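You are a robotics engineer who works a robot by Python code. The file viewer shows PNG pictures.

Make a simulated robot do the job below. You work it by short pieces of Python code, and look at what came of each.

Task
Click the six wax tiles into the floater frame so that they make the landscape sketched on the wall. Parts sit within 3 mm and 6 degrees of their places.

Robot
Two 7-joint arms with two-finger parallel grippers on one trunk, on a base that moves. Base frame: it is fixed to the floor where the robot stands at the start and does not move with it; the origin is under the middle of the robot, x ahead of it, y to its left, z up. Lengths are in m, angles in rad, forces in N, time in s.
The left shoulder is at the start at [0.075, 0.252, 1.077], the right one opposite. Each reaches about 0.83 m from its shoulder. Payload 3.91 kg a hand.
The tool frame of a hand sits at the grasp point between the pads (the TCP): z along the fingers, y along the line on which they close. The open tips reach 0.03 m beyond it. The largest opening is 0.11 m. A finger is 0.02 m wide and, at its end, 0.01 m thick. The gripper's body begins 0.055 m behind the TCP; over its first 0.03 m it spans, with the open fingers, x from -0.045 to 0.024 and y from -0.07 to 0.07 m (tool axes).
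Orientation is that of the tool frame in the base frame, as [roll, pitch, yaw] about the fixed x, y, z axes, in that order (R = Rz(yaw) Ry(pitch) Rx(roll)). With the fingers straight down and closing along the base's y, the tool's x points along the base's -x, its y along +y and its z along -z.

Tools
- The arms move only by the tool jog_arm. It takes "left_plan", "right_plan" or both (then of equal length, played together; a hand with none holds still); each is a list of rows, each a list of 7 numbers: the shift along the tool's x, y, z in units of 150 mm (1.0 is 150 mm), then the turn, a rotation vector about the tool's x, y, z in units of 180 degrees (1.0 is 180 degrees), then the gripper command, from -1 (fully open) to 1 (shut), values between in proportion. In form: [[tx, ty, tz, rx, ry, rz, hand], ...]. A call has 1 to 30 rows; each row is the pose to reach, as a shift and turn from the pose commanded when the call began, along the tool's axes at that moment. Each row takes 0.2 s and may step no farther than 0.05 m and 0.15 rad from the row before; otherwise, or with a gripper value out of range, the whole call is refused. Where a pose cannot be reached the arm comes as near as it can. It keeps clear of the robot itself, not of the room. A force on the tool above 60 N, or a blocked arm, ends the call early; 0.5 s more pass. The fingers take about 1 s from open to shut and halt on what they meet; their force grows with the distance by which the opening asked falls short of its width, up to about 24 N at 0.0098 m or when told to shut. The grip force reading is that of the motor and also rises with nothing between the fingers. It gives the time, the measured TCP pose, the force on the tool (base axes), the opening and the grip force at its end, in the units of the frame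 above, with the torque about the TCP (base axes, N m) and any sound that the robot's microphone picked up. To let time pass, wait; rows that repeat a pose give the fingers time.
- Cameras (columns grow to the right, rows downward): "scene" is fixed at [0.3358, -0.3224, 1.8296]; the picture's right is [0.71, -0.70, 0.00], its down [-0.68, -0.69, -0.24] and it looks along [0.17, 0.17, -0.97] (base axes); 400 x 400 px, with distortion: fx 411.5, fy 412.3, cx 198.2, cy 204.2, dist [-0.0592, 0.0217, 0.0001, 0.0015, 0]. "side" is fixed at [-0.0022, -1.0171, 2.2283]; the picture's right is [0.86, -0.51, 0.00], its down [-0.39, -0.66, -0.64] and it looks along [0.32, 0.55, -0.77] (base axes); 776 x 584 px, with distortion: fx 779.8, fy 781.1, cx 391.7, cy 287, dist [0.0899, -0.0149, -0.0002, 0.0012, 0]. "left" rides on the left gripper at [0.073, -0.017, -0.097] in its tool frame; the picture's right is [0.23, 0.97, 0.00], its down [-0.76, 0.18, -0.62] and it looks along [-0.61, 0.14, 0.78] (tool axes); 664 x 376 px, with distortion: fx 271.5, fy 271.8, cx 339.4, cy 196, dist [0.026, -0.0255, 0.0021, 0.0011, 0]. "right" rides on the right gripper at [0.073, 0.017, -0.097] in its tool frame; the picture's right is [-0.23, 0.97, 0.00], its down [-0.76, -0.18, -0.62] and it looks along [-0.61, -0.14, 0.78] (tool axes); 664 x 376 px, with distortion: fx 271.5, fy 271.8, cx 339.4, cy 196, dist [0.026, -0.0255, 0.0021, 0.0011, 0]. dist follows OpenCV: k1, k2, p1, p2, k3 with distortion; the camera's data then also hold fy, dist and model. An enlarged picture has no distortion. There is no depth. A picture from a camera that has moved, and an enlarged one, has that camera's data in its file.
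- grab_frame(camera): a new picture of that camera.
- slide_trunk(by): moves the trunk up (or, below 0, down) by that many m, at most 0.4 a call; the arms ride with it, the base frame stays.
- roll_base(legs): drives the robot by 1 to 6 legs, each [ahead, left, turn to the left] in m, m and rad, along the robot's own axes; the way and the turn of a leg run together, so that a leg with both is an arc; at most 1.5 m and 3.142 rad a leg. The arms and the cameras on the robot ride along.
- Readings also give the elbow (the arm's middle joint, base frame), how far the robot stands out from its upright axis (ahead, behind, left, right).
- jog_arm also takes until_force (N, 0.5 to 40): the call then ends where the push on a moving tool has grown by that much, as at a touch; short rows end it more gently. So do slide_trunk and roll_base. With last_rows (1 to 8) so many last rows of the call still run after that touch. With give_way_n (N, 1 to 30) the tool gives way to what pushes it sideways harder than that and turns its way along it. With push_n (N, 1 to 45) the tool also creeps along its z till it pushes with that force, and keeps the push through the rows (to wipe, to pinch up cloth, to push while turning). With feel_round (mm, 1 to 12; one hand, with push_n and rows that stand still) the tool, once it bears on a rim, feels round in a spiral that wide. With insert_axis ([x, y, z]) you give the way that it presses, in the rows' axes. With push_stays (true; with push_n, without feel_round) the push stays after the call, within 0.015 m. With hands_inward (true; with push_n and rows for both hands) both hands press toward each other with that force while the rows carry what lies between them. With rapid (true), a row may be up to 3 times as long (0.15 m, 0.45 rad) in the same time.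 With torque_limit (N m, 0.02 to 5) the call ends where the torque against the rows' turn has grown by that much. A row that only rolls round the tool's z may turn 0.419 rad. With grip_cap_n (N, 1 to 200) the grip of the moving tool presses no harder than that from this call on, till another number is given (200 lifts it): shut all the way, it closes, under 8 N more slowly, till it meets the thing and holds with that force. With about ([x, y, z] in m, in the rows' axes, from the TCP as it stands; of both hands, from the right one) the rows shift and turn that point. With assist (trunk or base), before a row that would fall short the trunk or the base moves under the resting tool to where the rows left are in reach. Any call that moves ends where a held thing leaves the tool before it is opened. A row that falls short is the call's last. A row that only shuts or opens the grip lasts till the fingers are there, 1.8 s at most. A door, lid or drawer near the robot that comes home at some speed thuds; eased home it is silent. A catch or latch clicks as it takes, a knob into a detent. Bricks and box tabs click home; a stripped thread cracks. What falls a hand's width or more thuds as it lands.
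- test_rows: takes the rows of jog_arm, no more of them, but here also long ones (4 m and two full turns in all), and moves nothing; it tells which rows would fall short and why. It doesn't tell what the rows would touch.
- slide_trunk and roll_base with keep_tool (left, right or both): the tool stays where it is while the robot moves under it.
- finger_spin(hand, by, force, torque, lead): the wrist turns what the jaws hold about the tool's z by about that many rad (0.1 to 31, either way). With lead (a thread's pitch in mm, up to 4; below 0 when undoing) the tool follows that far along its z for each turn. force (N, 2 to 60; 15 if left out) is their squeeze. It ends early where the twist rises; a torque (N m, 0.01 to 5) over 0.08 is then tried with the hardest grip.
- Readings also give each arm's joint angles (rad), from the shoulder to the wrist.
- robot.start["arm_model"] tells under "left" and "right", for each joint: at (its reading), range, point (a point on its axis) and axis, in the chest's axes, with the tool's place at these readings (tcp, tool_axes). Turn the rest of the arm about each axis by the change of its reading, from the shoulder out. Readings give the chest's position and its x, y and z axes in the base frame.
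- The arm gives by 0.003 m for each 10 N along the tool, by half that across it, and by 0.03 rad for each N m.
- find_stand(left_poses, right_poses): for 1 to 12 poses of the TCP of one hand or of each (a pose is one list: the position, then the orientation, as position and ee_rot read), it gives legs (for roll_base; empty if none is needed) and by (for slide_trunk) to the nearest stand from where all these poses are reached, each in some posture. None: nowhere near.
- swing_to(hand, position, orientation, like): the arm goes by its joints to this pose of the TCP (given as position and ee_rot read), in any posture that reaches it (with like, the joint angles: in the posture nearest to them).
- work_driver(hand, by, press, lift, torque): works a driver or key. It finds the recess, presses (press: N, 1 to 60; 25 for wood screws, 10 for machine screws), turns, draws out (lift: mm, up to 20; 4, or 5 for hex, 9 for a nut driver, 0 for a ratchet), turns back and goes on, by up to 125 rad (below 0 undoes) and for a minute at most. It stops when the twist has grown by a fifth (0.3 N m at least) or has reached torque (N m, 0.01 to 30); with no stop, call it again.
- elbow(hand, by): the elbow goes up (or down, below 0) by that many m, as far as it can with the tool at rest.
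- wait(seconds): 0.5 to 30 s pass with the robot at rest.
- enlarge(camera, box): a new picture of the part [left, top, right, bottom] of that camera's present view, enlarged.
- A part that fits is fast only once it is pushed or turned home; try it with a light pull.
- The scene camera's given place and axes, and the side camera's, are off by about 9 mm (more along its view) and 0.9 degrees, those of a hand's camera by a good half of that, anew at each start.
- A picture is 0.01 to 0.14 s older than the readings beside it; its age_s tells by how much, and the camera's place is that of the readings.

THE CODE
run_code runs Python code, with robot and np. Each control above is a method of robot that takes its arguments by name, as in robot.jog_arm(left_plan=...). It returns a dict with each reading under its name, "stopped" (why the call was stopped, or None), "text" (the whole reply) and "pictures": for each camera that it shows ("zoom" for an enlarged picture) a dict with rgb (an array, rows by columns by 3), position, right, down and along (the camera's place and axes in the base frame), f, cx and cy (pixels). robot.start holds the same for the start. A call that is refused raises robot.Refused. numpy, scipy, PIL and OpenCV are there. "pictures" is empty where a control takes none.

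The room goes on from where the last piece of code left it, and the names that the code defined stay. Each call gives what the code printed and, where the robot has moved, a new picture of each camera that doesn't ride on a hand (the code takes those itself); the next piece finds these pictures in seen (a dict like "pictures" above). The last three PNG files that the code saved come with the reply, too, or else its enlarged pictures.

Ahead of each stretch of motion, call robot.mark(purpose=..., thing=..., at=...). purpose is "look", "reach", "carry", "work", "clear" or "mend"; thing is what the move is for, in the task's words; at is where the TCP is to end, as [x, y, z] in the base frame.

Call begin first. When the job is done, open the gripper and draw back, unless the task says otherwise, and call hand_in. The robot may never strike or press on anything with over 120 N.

Request:
begin()

```text
The code runs in /workdir/runs/start0.
time: 0.0
left_position: [0.4959, -0.0145, 1.1081]
left_ee_rot: [3.14, -0.002, -3.14]
left_ft_force: [-0.4, 0.1, 0.1]
left_moment: [0.03, 0.02, -0.02]
left_width: 0.1101
left_grip_force: 0.1
left_joint angles: [2.402, 0.082, -1.271, 1.302, -1.367, 1.948, -1.84]
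left_elbow: [0.3932, 0.2503, 1.1787]
right_position: [0.3513, -0.3594, 1.1569]
right_ee_rot: [-3.141, -0.001, 3.141]
right_ft_force: [-0.1, 0.8, 0.8]
right_moment: [0.02, 0.03, 0.0]
right_width: 0.1101
right_grip_force: 0.0
right_joint angles: [0.49, 2.1, 0.63, 1.984, -0.845, 1.792, -2.454]
right_elbow: [0.1101, -0.5293, 1.2594]
trunk travel left (down, up): [-0.341, 0.174]
robot x, y, heading: [-0.0002, 0.0028, 0.005]
stands out: [0.542, 0.308, 0.323, 0.611]
chest position: [0.0576, 0.0002, 1.0875]
chest axes: [[0.8542, 0.0, -0.5199], [0.0, 1.0, 0.0], [0.5199, 0.0, 0.8542]]
at 0 s; pictures: scene, side
```

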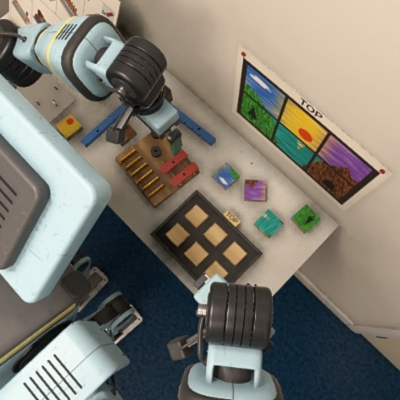

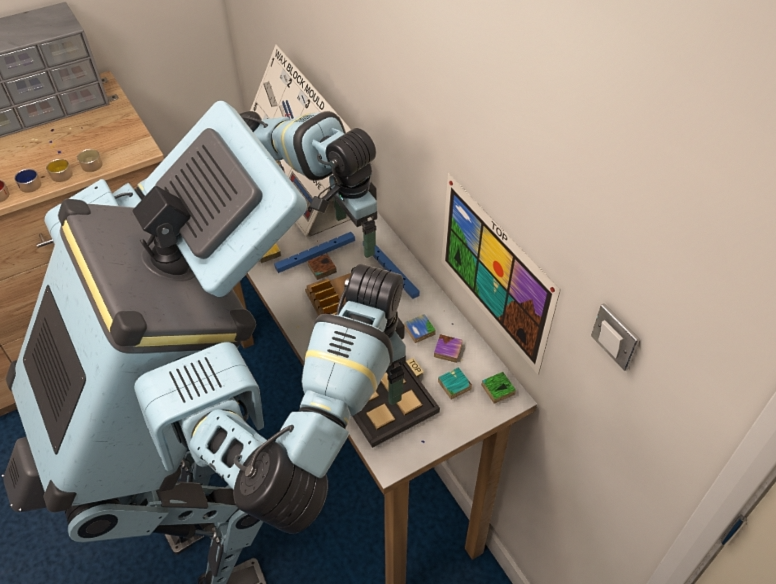

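```python
from PIL import Image
import cv2, os
print(robot.start.keys())
def save(p,name,scale=1):
    im=Image.fromarray(p['rgb'] if isinstance(p,dict) else p)
    if scale!=1: im=im.resize((int(im.width*scale),int(im.height*scale)),Image.LANCZOS)
    im.save(name)
r=robot.enlarge(camera='scene',box=[225,40,395,210]); print(r['text']); zs=r['pictures']['zoom']; print({k:v for k,v in zs.items() if k!='rgb'}, zs['rgb'].shape); save(zs,'sk_scene.png')
r=robot.enlarge(camera='side',box=[420,170,580,380]); save(r['pictures']['zoom'],'sk_side.png'); zs2=r['pictures']['zoom']
r=robot.enlarge(camera='scene',box=[140,140,330,300]); save(r['pictures']['zoom'],'fr_scene.png'); zf=r['pictures']['zoom']
print({k:v for k,v in robot.start['pictures']['scene'].items() if k!='rgb'})
```

```text
dict_keys(['stopped', 'text', 'time', 'left_position', 'left_ee_rot', 'left_ft_force', 'left_moment', 'left_width', 'left_grip_force', 'left_joint angles', 'left_elbow', 'right_position', 'right_ee_rot', 'right_ft_force', 'right_moment', 'right_width', 'right_grip_force', 'right_joint angles', 'right_elbow', 'trunk travel left (down, up)', 'robot x, y, heading', 'stands out', 'chest position', 'chest axes', 'pictures', 'arm_model'])
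2.30 times; it has an f, cx and cy of its own
{'position': array([ 0.3358, -0.3224,  1.8296]), 'right': array([ 0.7098, -0.7044,  0.    ]), 'down': array([-0.6831, -0.6882, -0.2445]), 'along': array([ 0.1722,  0.1735, -0.9697]), 'f': 948.5, 'cx': -62.0, 'cy': 385.7, 'age_s': 0.037} (400, 400, 3)
{'position': array([ 0.3358, -0.3224,  1.8296]), 'right': array([ 0.7098, -0.7044,  0.    ]), 'down': array([-0.6831, -0.6882, -0.2445]), 'along': array([ 0.1722,  0.1735, -0.9697]), 'f': 411.5, 'cx': 198.2, 'cy': 204.2, 'fy': 412.3, 'dist': array([-0.0592,  0.0217,  0.0001,  0.0015,  0.    ]), 'model': 'radial', 'age_s': 0.037}
at 0 s; pictures: sk_scene.png, sk_side.png, fr_scene.png
```

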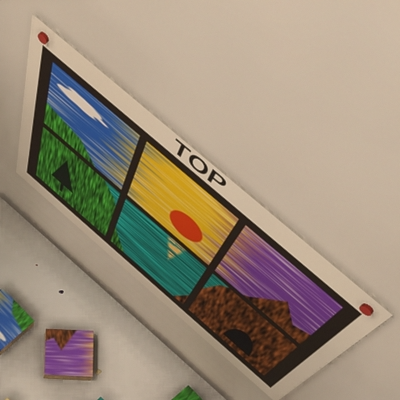

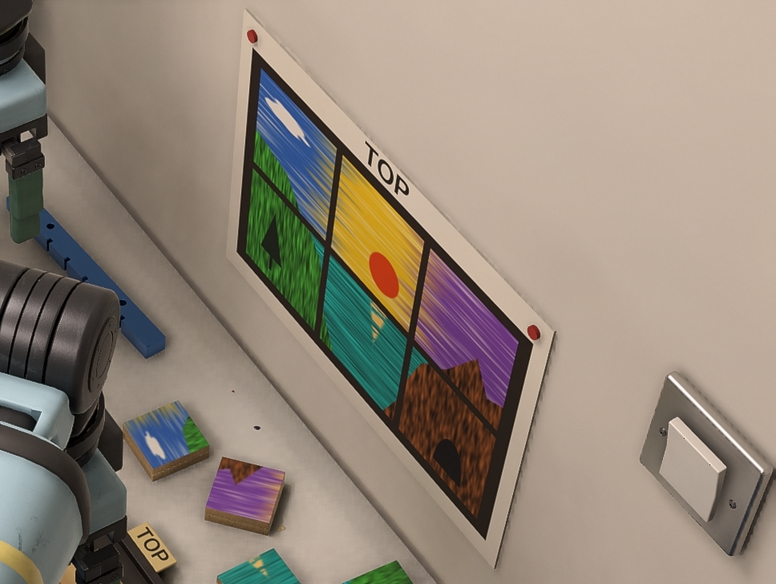

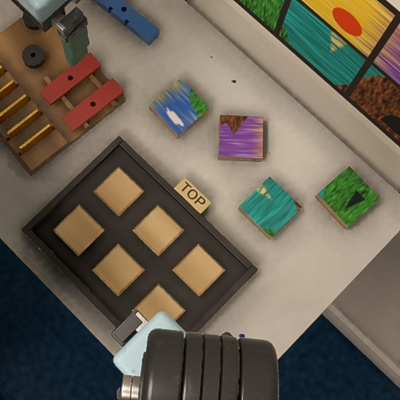

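```python
L0=robot.grab_frame(camera='left')['pictures']['left']; R0=robot.grab_frame(camera='right')['pictures']['right']
save(L0,'L0.png',2); save(R0,'R0.png',2)
print({k:v for k,v in L0.items() if k!='rgb'});print({k:v for k,v in R0.items() if k!='rgb'})
r=robot.enlarge(camera='side',box=[240,200,400,330]); zl=r['pictures']['zoom']; save(zl,'lft_side.png')
print(robot.start['arm_model'])
```

```text
{'position': array([ 0.4226, -0.0316,  1.205 ]), 'right': array([-2.294e-01,  9.734e-01,  9.000e-04]), 'down': array([0.7615, 0.1789, 0.6231]), 'along': array([ 0.6063,  0.1437, -0.7822]), 'f': 271.5, 'cx': 339.4, 'cy': 196.0, 'fy': 271.8, 'dist': array([ 0.026 , -0.0255,  0.0021,  0.0011,  0.    ]), 'model': 'radial', 'age_s': 0.053}
{'position': array([ 0.2774, -0.3423,  1.2531]), 'right': array([2.292e-01, 9.734e-01, 6.000e-04]), 'down': array([ 0.7613, -0.1796,  0.623 ]), 'along': array([ 0.6065, -0.1423, -0.7823]), 'f': 271.5, 'cx': 339.4, 'cy': 196.0, 'fy': 271.8, 'dist': array([ 0.026 , -0.0255,  0.0021,  0.0011,  0.    ]), 'model': 'radial', 'age_s': 0.037}
{'left': {'at': [2.40192, 0.08273, -1.27112, 1.30167, -1.36642, 1.94866, -1.83888], 'range': [[-1.15192, 2.96706], [-0.40143, 2.56563], [-2.56563, 2.56563], [0.03491, 2.51327], [-2.86234, 2.86234], [-2.00713, 2.00713], [-3.00197, 3.00197]], 'point': [[0.02, 0.182, 0.0], [0.02, 0.252, 0.0], [0.0871, 0.2603, 0.0735], [0.2386, 0.251, 0.2527], [0.2613, 0.1729, 0.3156], [0.2654, -0.0143, 0.4083], [0.294, -0.0143, 0.3613]], 'axis': [[0.0, -1.0, 0.0], [-0.7387, 0.0, 0.674], [-0.6717, -0.0827, -0.7362], [0.7222, -0.2943, -0.6259], [-0.0196, 0.8959, -0.4438], [0.8236, 0.2662, 0.5009], [-0.5197, 0.0001, 0.8544]], 'slides': [False, False, False, False, False, False, False], 'tcp': [0.3641, -0.0143, 0.246], 'tool_axes': [[-0.8544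, -0.0012, -0.5197], [-0.001, 1.0, -0.0007], [0.5197, -0.0001, -0.8544]]}, 'right': {'at': [0.48991, 2.10033, 0.62989, 1.98461, -0.84526, 1.79228, -2.45341], 'range': [[-1.15192, 2.96706], [-0.40143, 2.56563], [-2.56563, 2.56563], [0.03491, 2.51327], [-2.86234, 2.86234], [-2.00713, 2.00713], [-3.00197, 3.00197]], 'point': [[0.02, -0.182, 0.0], [0.02, -0.252, 0.0], [-0.0037, -0.3382, 0.0445], [-0.0449, -0.5303, 0.1732], [0.0064, -0.4895, 0.2524], [0.117, -0.3601, 0.3735], [0.1456, -0.3601, 0.3265]], 'axis': [[0.0, -1.0, 0.0], [-0.8824, 0.0, -0.4705], [-0.2376, -0.8631, 0.4457], [-0.8479, 0.4082, 0.3383], [0.5294, 0.6195, 0.5796], [-0.5424, 0.7725, -0.3302], [0.5201, 0.0001, -0.8541]], 'slides': [False, False, False, False, False, False, False], 'tcp': [0.2158, -0.3601, 0.2112], 'tool_axes': [[-0.8541, 0.0001, -0.5201], [0.0001, 1.0, 0.0001], [0.5201, 0.0001, -0.8541]]}}
at 0 s; pictures: L0.png, R0.png, lft_side.png
```

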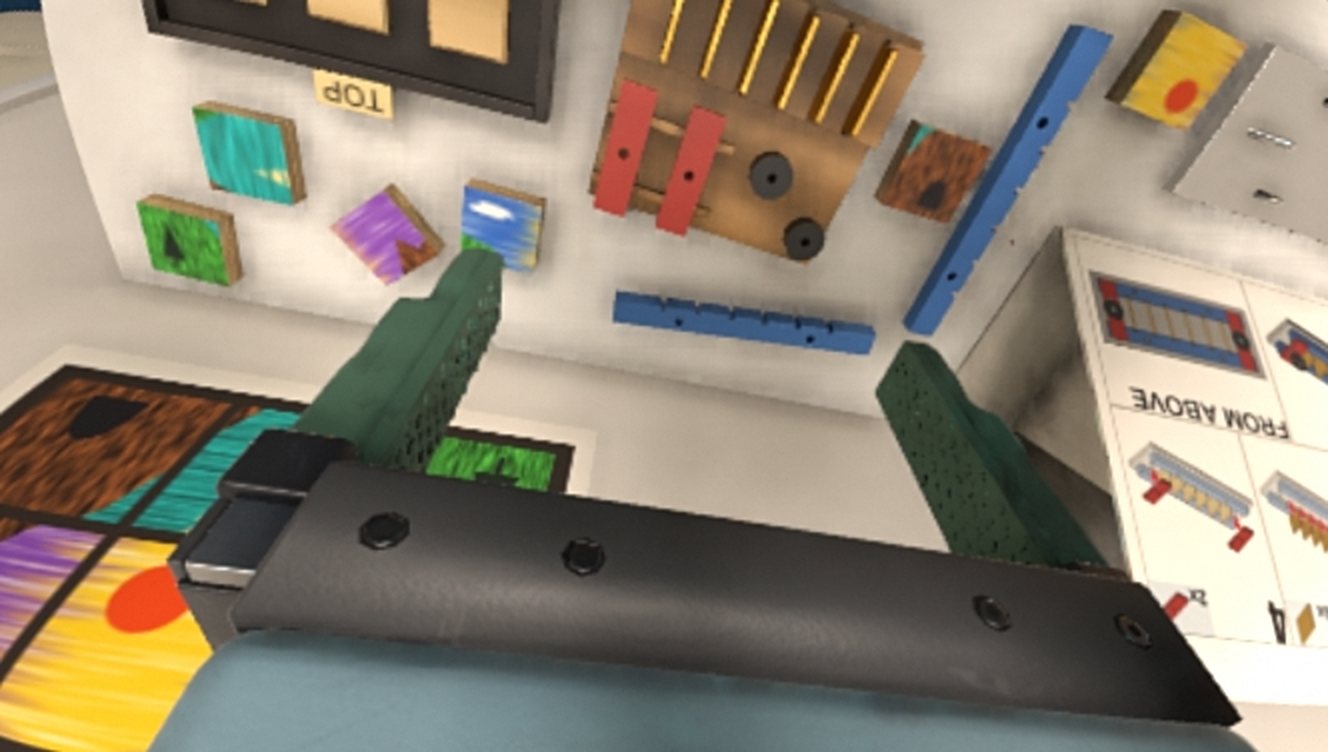

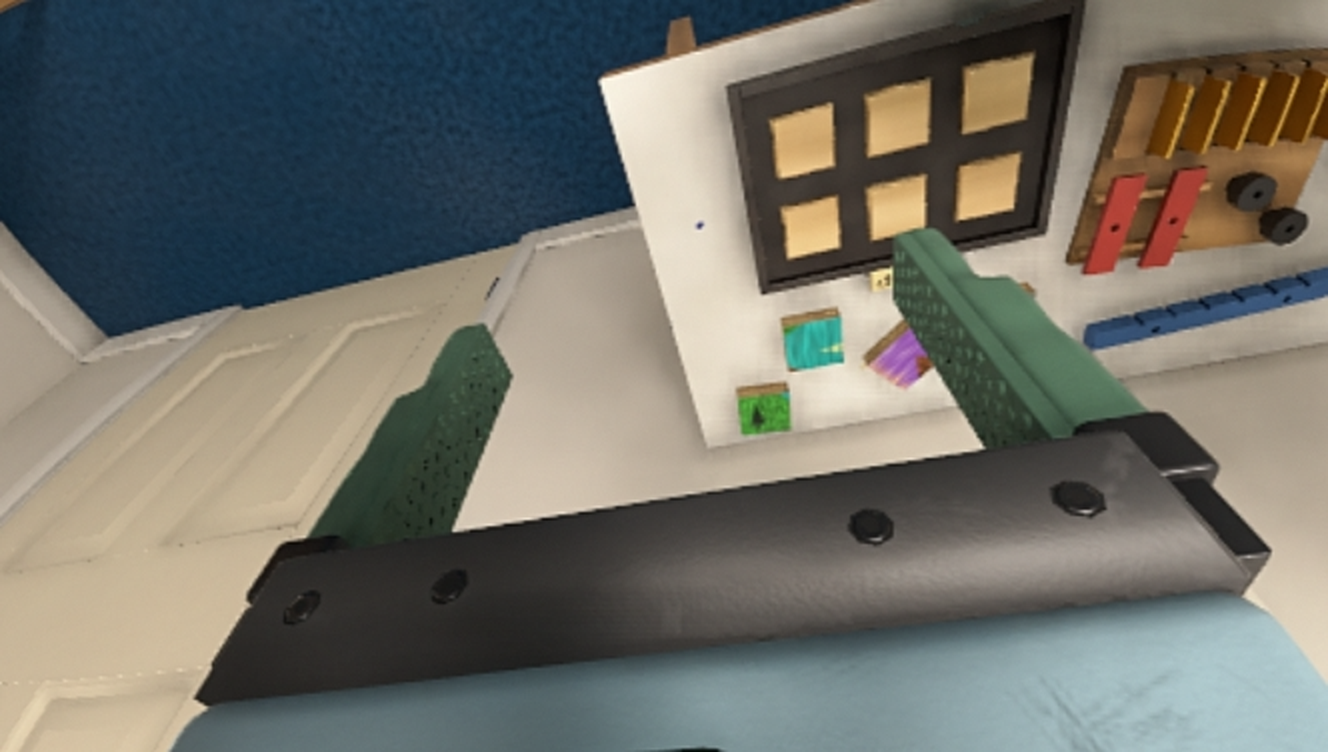

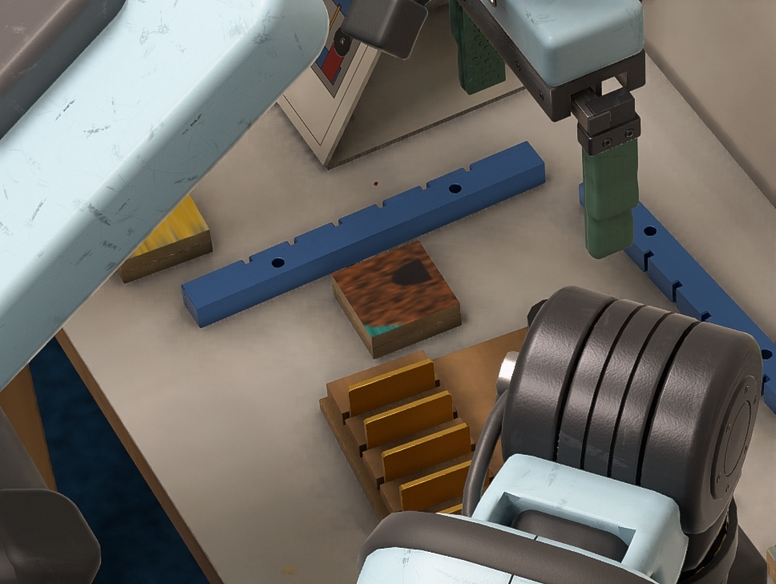

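```python
def zoom(cam,box,name=None,scale=1):
    p=robot.enlarge(camera=cam,box=list(box))['pictures']['zoom']
    p['cam']=cam
    if name: save(p,name,scale)
    return p
Z={}
Z['R_fr']=zoom('right',[350,0,560,160],'a.png',2)
Z['S_fr']=zoom('scene',[145,180,270,305],'b.png',3)
Z['D_fr']=zoom('side',[340,350,470,450],'c.png',1.5)
for k in Z: print(k,Z[k]['rgb'].shape,Z[k]['f'],Z[k]['cx'],Z[k]['cy'])
```

```text
R_fr (377, 664, 3) 631.9 61.9 460.1
S_fr (400, 400, 3) 1310.8 170.3 77.4
D_fr (584, 776, 3) 4581.3 310.0 -368.9
at 0 s; pictures: a.png, b.png, c.png
```

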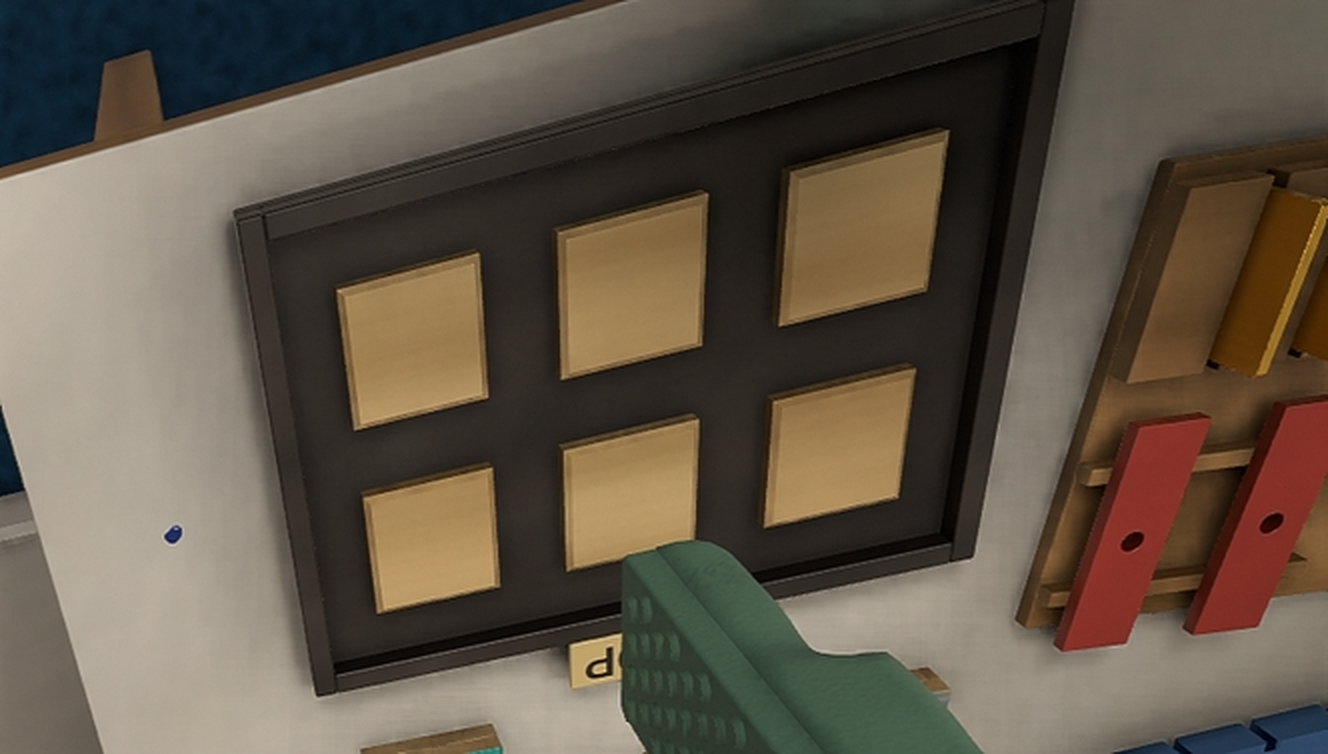

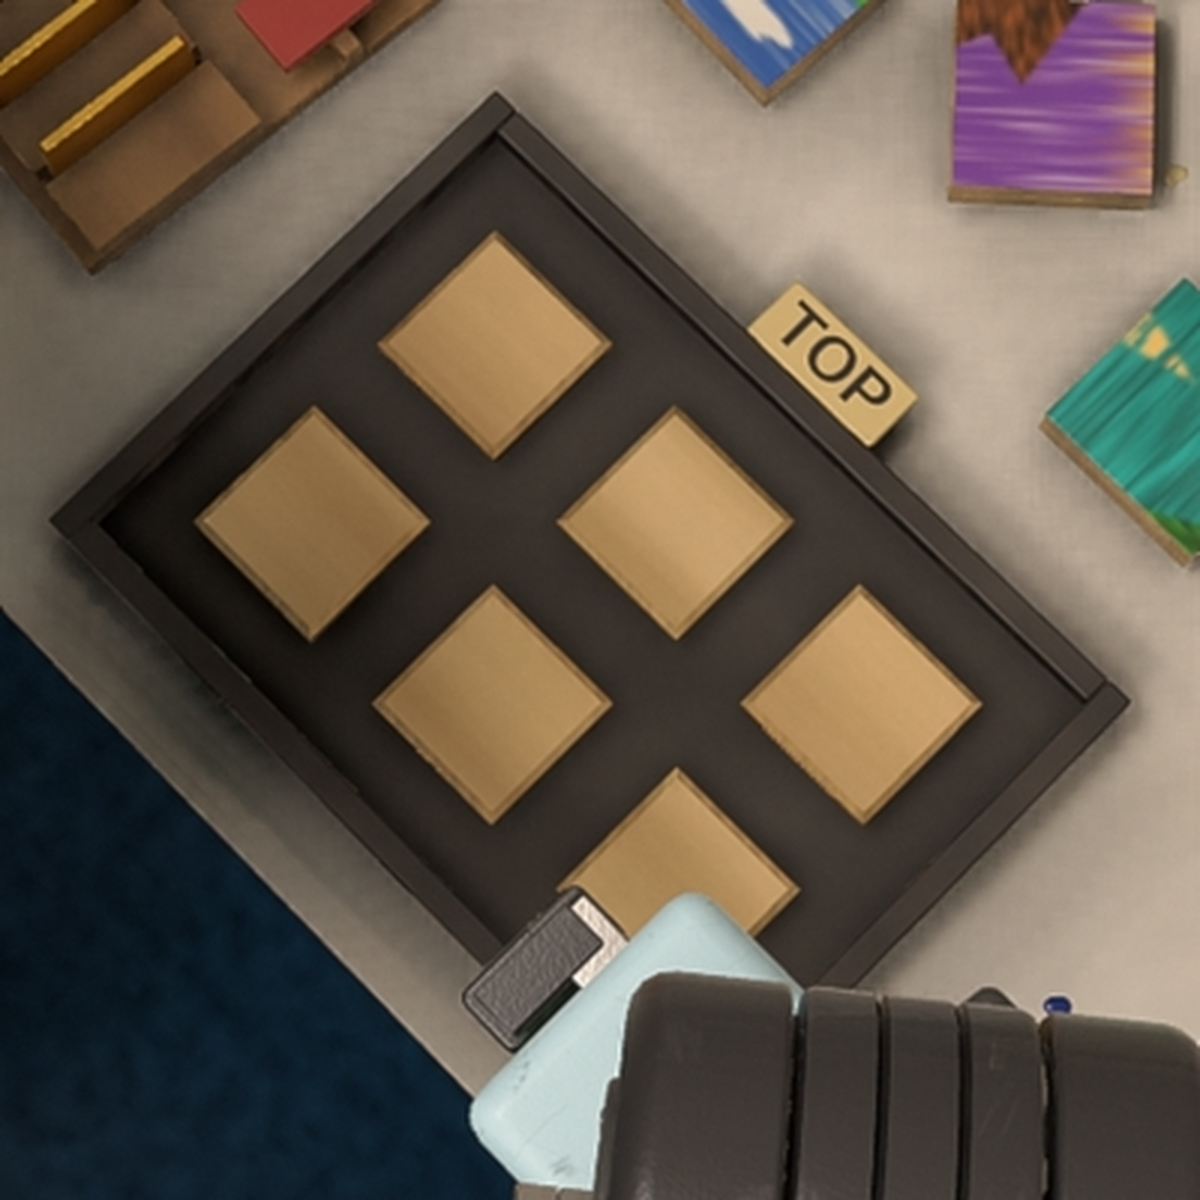

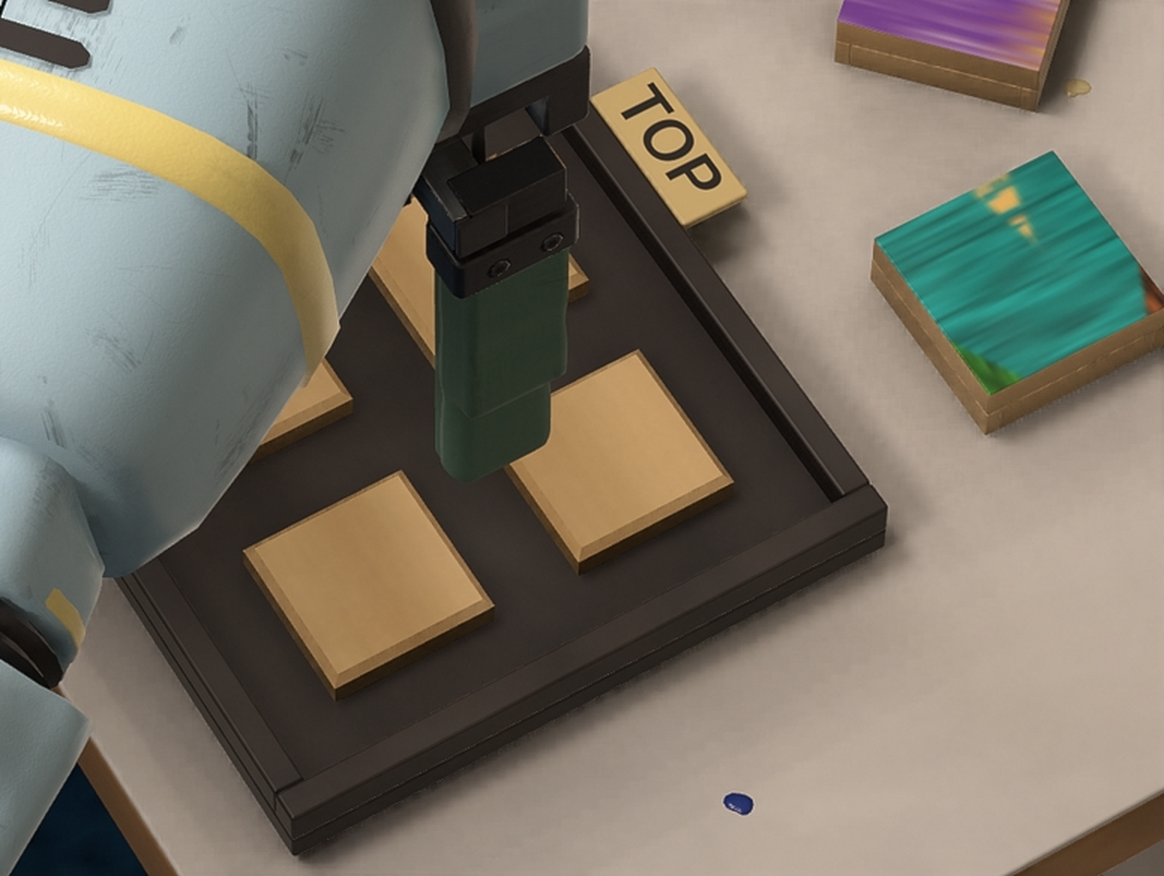

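```python
Z['S_t']=zoom('scene',[205,140,325,260],'a.png',3)
Z['D_t']=zoom('side',[395,305,535,410],'b.png',1.5)
Z['L_t']=zoom('left',[50,0,290,150],'c.png',2)
```

```text
at 0 s; pictures: a.png, b.png, c.png
```

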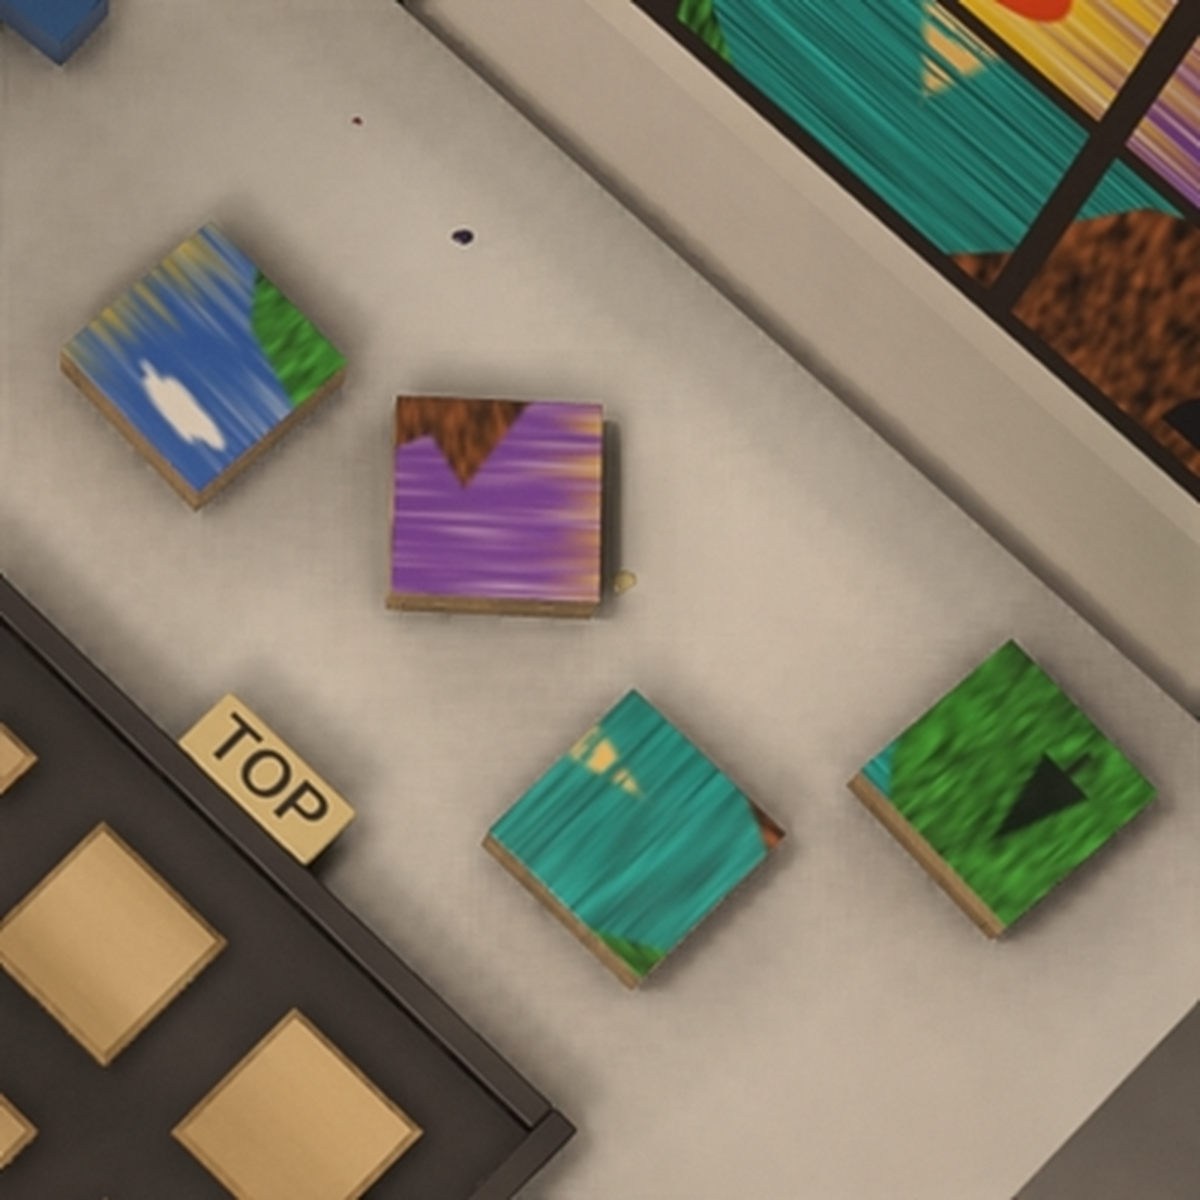

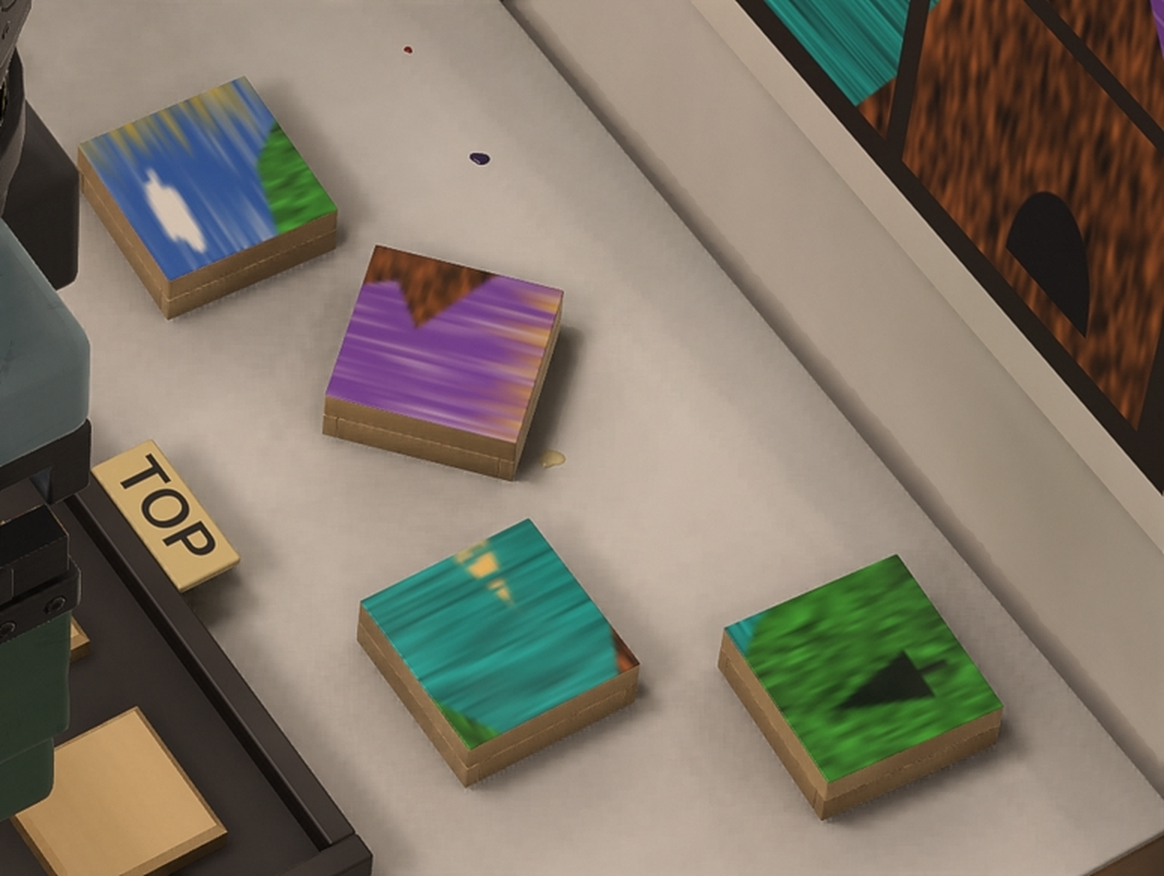

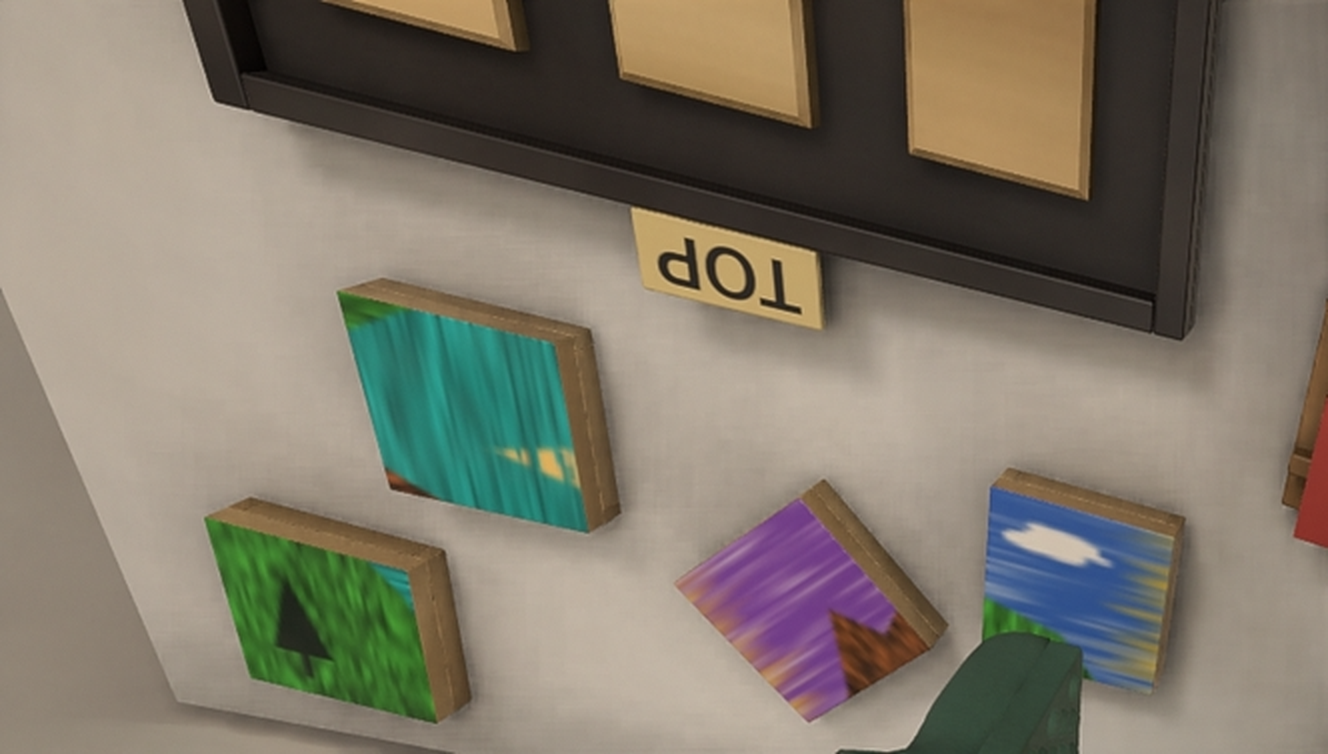

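```python
Z['L_b']=zoom('left',[420,0,664,135],'a.png',2)
Z['S_b']=zoom('scene',[40,80,160,200],'b.png',3)
Z['R_t']=zoom('right',[345,130,505,235],'c.png',2)
```

```text
at 0 s; pictures: a.png, b.png, c.png
```

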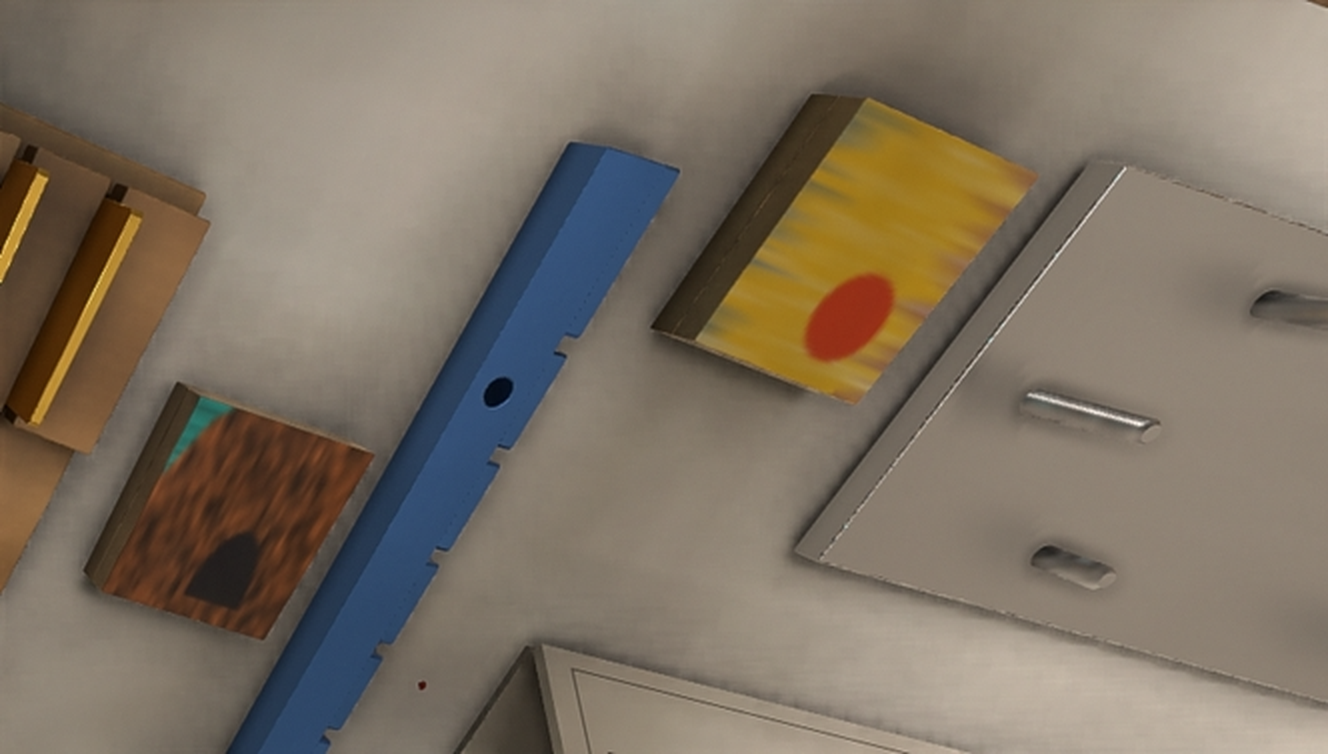

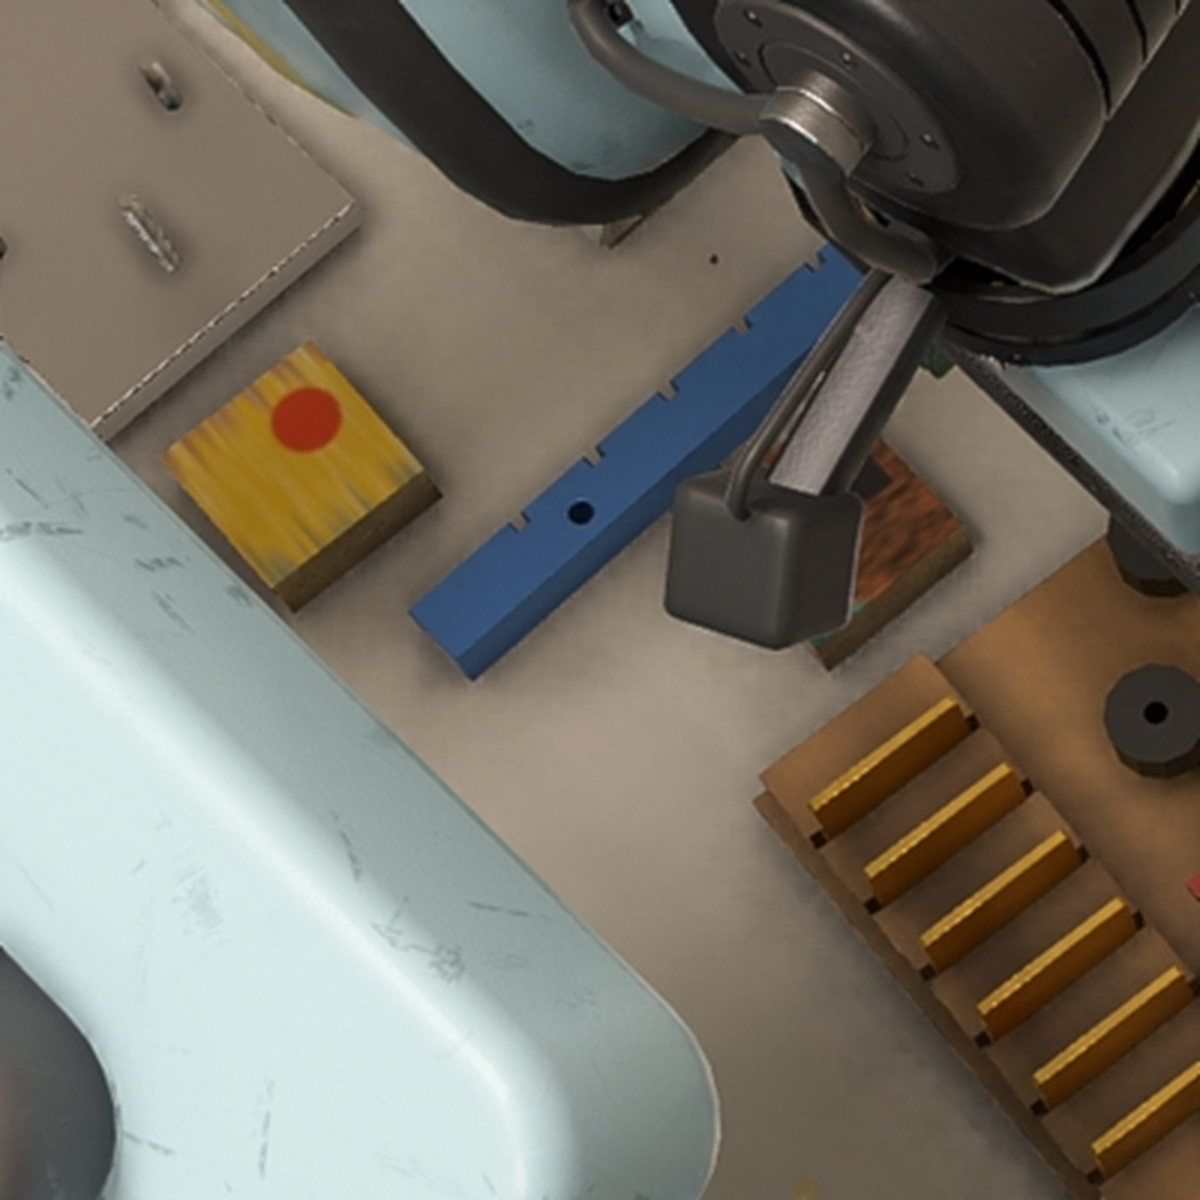

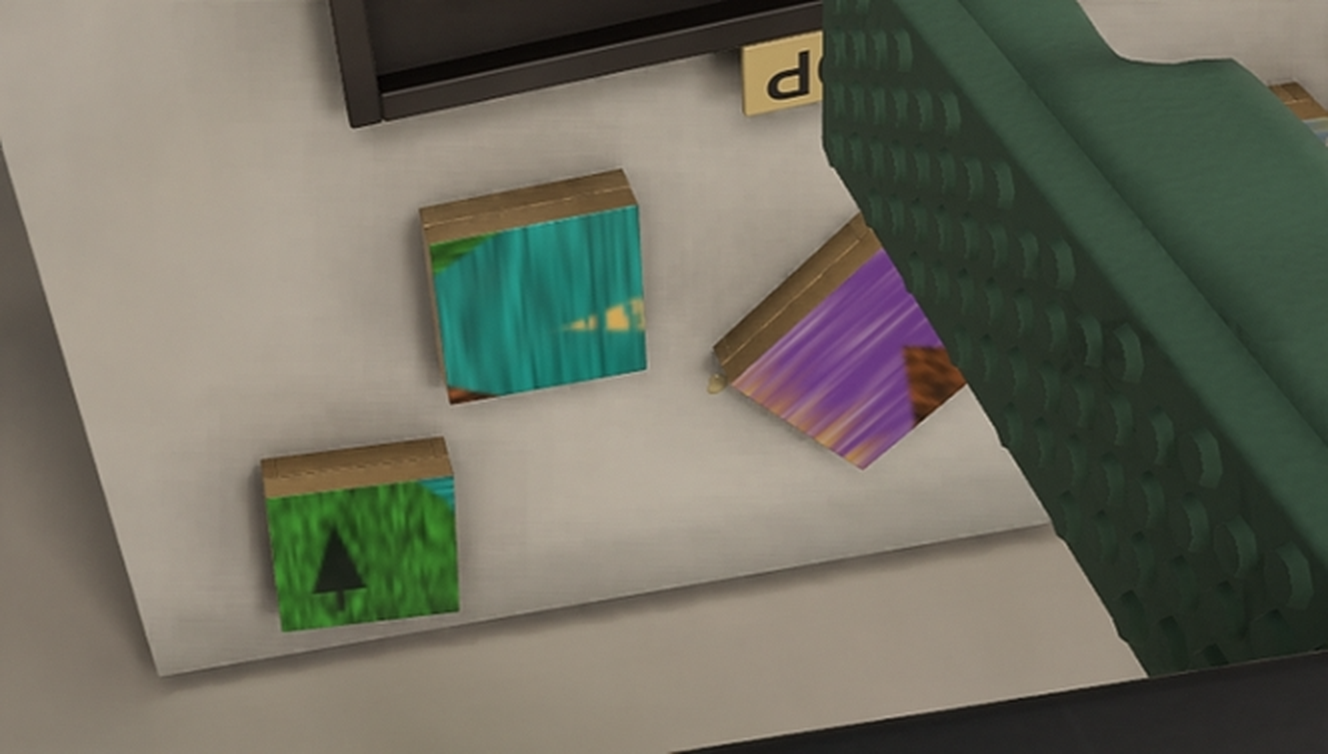

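```python
from scipy.spatial.transform import Rotation as Rot
from scipy.optimize import least_squares
zl['cam']='side'; Z['D_b']=zl
st=robot.start
def pose(r,h): return np.array(r[h+'_position']),Rot.from_euler('xyz',r[h+'_ee_rot']).as_matrix()
print(st['left_position'],st['left_ee_rot'])
for k,p in Z.items():
    if p['cam'] in('left','right'): p['tool']=pose(st,p['cam'])
man={
('S_t',3):{'blue':dict(BL=(347,357),BR=(208,223),TR=(62,350),TL=(198,491)),'purple':dict(BR=(398,396),BL=(603,404),TL=(600,601),TR=(390,592)),'teal':dict(TR=(633,688),TL=(488,833),BL=(641,978),BR=(786,832)),'green':dict(TR=(857,769),TL=(1007,926),BL=(1160,793),BR=(1012,639))},
('D_t',1.5):{'blue':dict(BL=(337,210),BR=(244,77),TR=(79,145),TL=(169,281),TLb=(168,319),BLb=(335,247)),'purple':dict(BR=(377,245),BL=(563,291),TL=(517,443),TR=(326,394),TLb=(513,481),TRb=(323,433)),'teal':dict(TR=(529,519),TL=(360,602),BL=(469,750),BR=(640,664),BLb=(466,787)),'green':dict(TR=(724,628),BR=(897,555),BL=(1003,706),TL=(828,783),TLb=(822,820))},
('L_t',2):{'teal':dict(BL=(338,291),TL=(555,343),TR=(588,533),BR=(390,489),TLb=(591,329),TRb=(621,514),BLb=(381,278)),'green':dict(TL=(205,517),TR=(409,571),BR=(437,723),BL=(252,678),TRb=(445,550),TLb=(249,497),BRb=(471,701)),'purple':dict(TL=(674,583),TR=(802,497),BR=(929,649),BL=(808,722),TRb=(824,480),BRb=(948,629)),'blue':dict(TL=(991,486),TR=(1174,536),BR=(1152,692),TLb=(1008,468),TRb=(1186,518)),
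  'pTL':dict(TR=(908,153),TL=(1088,200)),'pTM':dict(TR=(620,79),TL=(812,128)),'pTR':dict(TL=(516,51)),'frame':dict(TR=(215,101),TL=(1183,340))},
('R_t',2):{'teal':dict(BL=(428,244),TL=(638,205),TR=(647,369),BR=(450,404),BLb=(419,209),TLb=(623,169)),'green':dict(TL=(266,498),TR=(454,476),BR=(459,611),BL=(282,631),TLb=(262,460),TRb=(444,437)),'purple':dict(TL=(731,383),BL=(862,470),TLb=(713,348))},
('L_b',2):{'brown':dict(TL=(198,396),TR=(374,455),BR=(265,640),BL=(102,591),TLb=(179,382),BLb=(84,571)),'yellow':dict(TL=(866,98),TR=(1038,176),BR=(853,404),BL=(696,341),TLb=(812,95),BLb=(651,327))},
('S_b',3):{'yellow':dict(BR=(310,341),BL=(424,468),TL=(274,587),TR=(163,457),BLb=(442,495),TLb=(294,612)),'brown':dict(BL=(962,522),BLb=(973,547),TLb=(829,671))},
('D_b',1):{'brown':dict(TL=(371,337),BL=(461,301),BR=(418,240),TR=(331,273),TLb=(373,359),BLb=(461,323)),'yellow':dict(BL=(210,229),TL=(121,262),BLb=(213,251),TLb=(125,283))},
('S_fr',3):{'pTL':dict(TL=(496,231),TR=(612,343),BR=(494,460),BL=(378,345)),'pTM':dict(TL=(674,405),TR=(794,521),BR=(676,640),BL=(557,522)),'pTR':dict(TL=(860,585),TR=(983,705),BR=(863,825),BL=(741,705)),'pBL':dict(TL=(314,405),TR=(431,521),BR=(311,641),BL=(195,522)),'pBM':dict(TL=(493,585),TR=(612,704),BR=(492,825),BL=(373,704)),'pBR':dict(TL=(678,767),TR=(801,889),BL=(557,889)),'frame':dict(TL=(497,92),TR=(1131,702),BL=(51,520))},
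('R_fr',2):{'pBR':dict(TR=(355,430),TL=(490,398)),'pBM':dict(TR=(561,380),TL=(704,346)),'pBL':dict(TR=(779,326),TL=(927,292)),'pTR':dict(TR=(377,613),TL=(500,587)),'pTM':dict(TR=(567,572)),'pTL':dict(TR=(765,527),TL=(899,498)),'frame':dict(TR=(316,696),TL=(974,557))},
('D_fr',1.5):{'pBR':dict(BL=(243,551),TL=(401,471),TR=(494,605),BR=(335,688)),'pTR':dict(TL=(639,350),TR=(734,481),BR=(580,563)),'pTM':dict(TR=(590,280)),'pBM':dict(TR=(353,399)),'frame':dict(TR=(887,507),BR=(293,820),BRb=(295,856),TRb=(884,545))},
}
obs=[]
for (k,s),d in man.items():
    for o,cs in d.items():
        for c,xy in cs.items(): obs.append((k,o,c,(np.array(xy)+.5)/s-.5))
P={'z0':0.78,'a':0.055,'h':0.016,'fx':0.43,'fy':-0.2,'fth':0.,'pitch':0.067,'pa':0.044,'ph':0.012,'FW':0.24,'FH':0.17,'Fh':0.015}
tiles=['blue','purple','teal','green','brown','yellow']
for t,v in zip(tiles,[(0.6,-.13,3.1),(.63,-.21,3.9),(.6,-.3,1.57),(.68,-.36,3.1),(.5,.15,3.1),(.43,.27,3.1)]):
    P[t+'x'],P[t+'y'],P[t+'t']=v
for c in ['scene','side','left','right']:
    for i in range(6): P[c+str(i)]=0.
CS={'TL':(1,1),'TR':(1,-1),'BR':(-1,-1),'BL':(-1,1)}
def r2(t): return np.array([[np.cos(t),-np.sin(t)],[np.sin(t),np.cos(t)]])
def padc(P,o):
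    return np.array([P['fx'],P['fy']])+r2(P['fth'])@(np.array([{'T':.5,'B':-.5}[o[1]],{'L':1,'M':0,'R':-1}[o[2]]])*P['pitch'])
def pt(P,o,c):
    s=np.array(CS[c[:2]]); b=c.endswith('b')
    if o in tiles: return np.r_[np.array([P[o+'x'],P[o+'y']])+r2(P[o+'t'])@(s*P['a']/2),P['z0']+(0 if b else P['h'])]
    if o=='frame': return np.r_[np.array([P['fx'],P['fy']])+r2(P['fth'])@(s*[P['FH']/2,P['FW']/2]),P['z0']+(0 if b else P['Fh'])]
    return np.r_[padc(P,o)+r2(P['fth'])@(s*P['pa']/2),P['z0']+P['ph']]
def camm(P,p):
    c=p['cam']; d=np.array([P[c+str(i)] for i in range(6)])
    Rc=np.array([p['right'],p['down'],p['along']]).T
    return np.array(p['position'])+Rc@d[:3], Rc@Rot.from_rotvec(d[3:]).as_matrix()
def proj(P,p,X,cm=None):
    o,Rc=cm if cm is not None else camm(P,p)
    v=(np.atleast_2d(X)-o)@Rc; x=v[:,0]/v[:,2]; y=v[:,1]/v[:,2]
    if 'dist' in p:
        k1,k2,p1,p2,k3=p['dist']; r=x*x+y*y; g=1+k1*r+k2*r*r
        x,y=x*g+2*p1*x*y+p2*(r+2*x*x),y*g+p1*(r+2*y*y)+2*p2*x*y
    return np.c_[p['f']*x+p['cx'],p.get('fy',p['f'])*y+p['cy']]
def back(P,p,uv,z,s=1):
    o,Rc=camm(P,p); uv=(np.array(uv,float)+.5)/s-.5
    if 'dist' in p:
        K=np.array([[p['f'],0,p['cx']],[0,p['fy'],p['cy']],[0,0,1]]); xy=cv2.undistortPoints(uv.reshape(1,1,2),K,np.array(p['dist'])).ravel()
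    else: xy=(uv-[p['cx'],p['cy']])/p['f']
    d=Rc@np.r_[xy,1]; return o+d*(z-o[2])/d[2]
keys=list(P)
def prior(Q):
    r=[]
    for c in ['scene','side','left','right']:
        f=1 if c in('scene','side') else .55
        r+=[Q[c+str(i)]/(f*s) for i,s in enumerate([.005,.005,.008,.009,.009,.009])]
    return r
def res(x):
    Q=dict(zip(keys,x)); cm={k:camm(Q,Z[k]) for k in Z}
    r=[(proj(Q,Z[k],pt(Q,o,c),cm[k])[0]-uv)/0.6 for k,o,c,uv in obs]
    return np.r_[np.concatenate(r),prior(Q)]
s=least_squares(res,[P[k] for k in keys],x_scale=0.01)
P=dict(zip(keys,s.x)); sd=np.sqrt(np.diag(np.linalg.inv(s.jac.T@s.jac)))
for k,v,e in zip(keys,s.x,sd): print(k,round(v,4),round(e,4),end=' | ')
rr=s.fun[:2*len(obs)].reshape(-1,2)*.6; print('\nrms',rr.std())
for o,e in zip(obs,rr):
    if np.hypot(*e)>1.2: print(o[:3],e.round(1))
```

```text
[0.4959, -0.0145, 1.1081] [3.14, -0.002, -3.14]
z0 0.8135 0.0039 | a 0.052 0.0003 | h 0.017 0.0001 | fx 0.4372 0.0024 | fy -0.2083 0.0019 | fth 0.0059 0.0028 | pitch 0.0665 0.0004 | pa 0.0434 0.0002 | ph 0.015 0.0002 | FW 0.2286 0.0012 | FH 0.1623 0.0009 | Fh 0.0184 0.0003 | bluex 0.5964 0.0028 | bluey -0.1184 0.0021 | bluet 3.0944 0.0037 | purplex 0.6221 0.0029 | purpley -0.1977 0.002 | purplet 3.8772 0.0035 | tealx 0.5837 0.0027 | tealy -0.2819 0.002 | tealt 1.5635 0.0033 | greenx 0.6583 0.003 | greeny -0.3377 0.0021 | greent 3.0657 0.0034 | brownx 0.4908 0.0028 | browny 0.1622 0.0029 | brownt 3.1079 0.0038 | yellowx 0.3984 0.0028 | yellowy 0.279 0.0034 | yellowt 3.0886 0.0038 | scene0 0.0058 0.0025 | scene1 0.0026 0.0033 | scene2 -0.0023 0.0034 | scene3 0.0028 0.0031 | scene4 -0.0325 0.0021 | scene5 0.0017 0.0027 | side0 -0.0048 0.0031 | side1 -0.0028 0.0026 | side2 -0.0055 0.0067 | side3 0.0146 0.0013 | side4 0.0004 0.0019 | side5 -0.0022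 0.0022 | left0 -0.0029 0.0021 | left1 -0.0003 0.002 | left2 0.0005 0.0031 | left3 0.009 0.002 | left4 0.011 0.0018 | left5 0.0007 0.0022 | right0 0.0036 0.0019 | right1 -0.0013 0.0019 | right2 -0.0 0.0027 | right3 -0.0063 0.002 | right4 -0.0027 0.0025 | right5 0.0017 0.0025 | 
rms 0.44121163011225656
('S_t', 'blue', 'BL') [0.1 1.5]
('L_t', 'purple', 'BRb') [ 0.3 -1.4]
('L_b', 'brown', 'TL') [1.3 0.5]
('L_b', 'yellow', 'BL') [-1.7 -0.2]
('D_b', 'brown', 'BL') [-1.2  1.4]
('D_b', 'brown', 'TLb') [ 1. -1.]
('D_fr', 'frame', 'BRb') [-0.4  1.4]
('D_fr', 'frame', 'TRb') [-0.2  2. ]
at 0 s; pictures: none, as the robot has not moved
```

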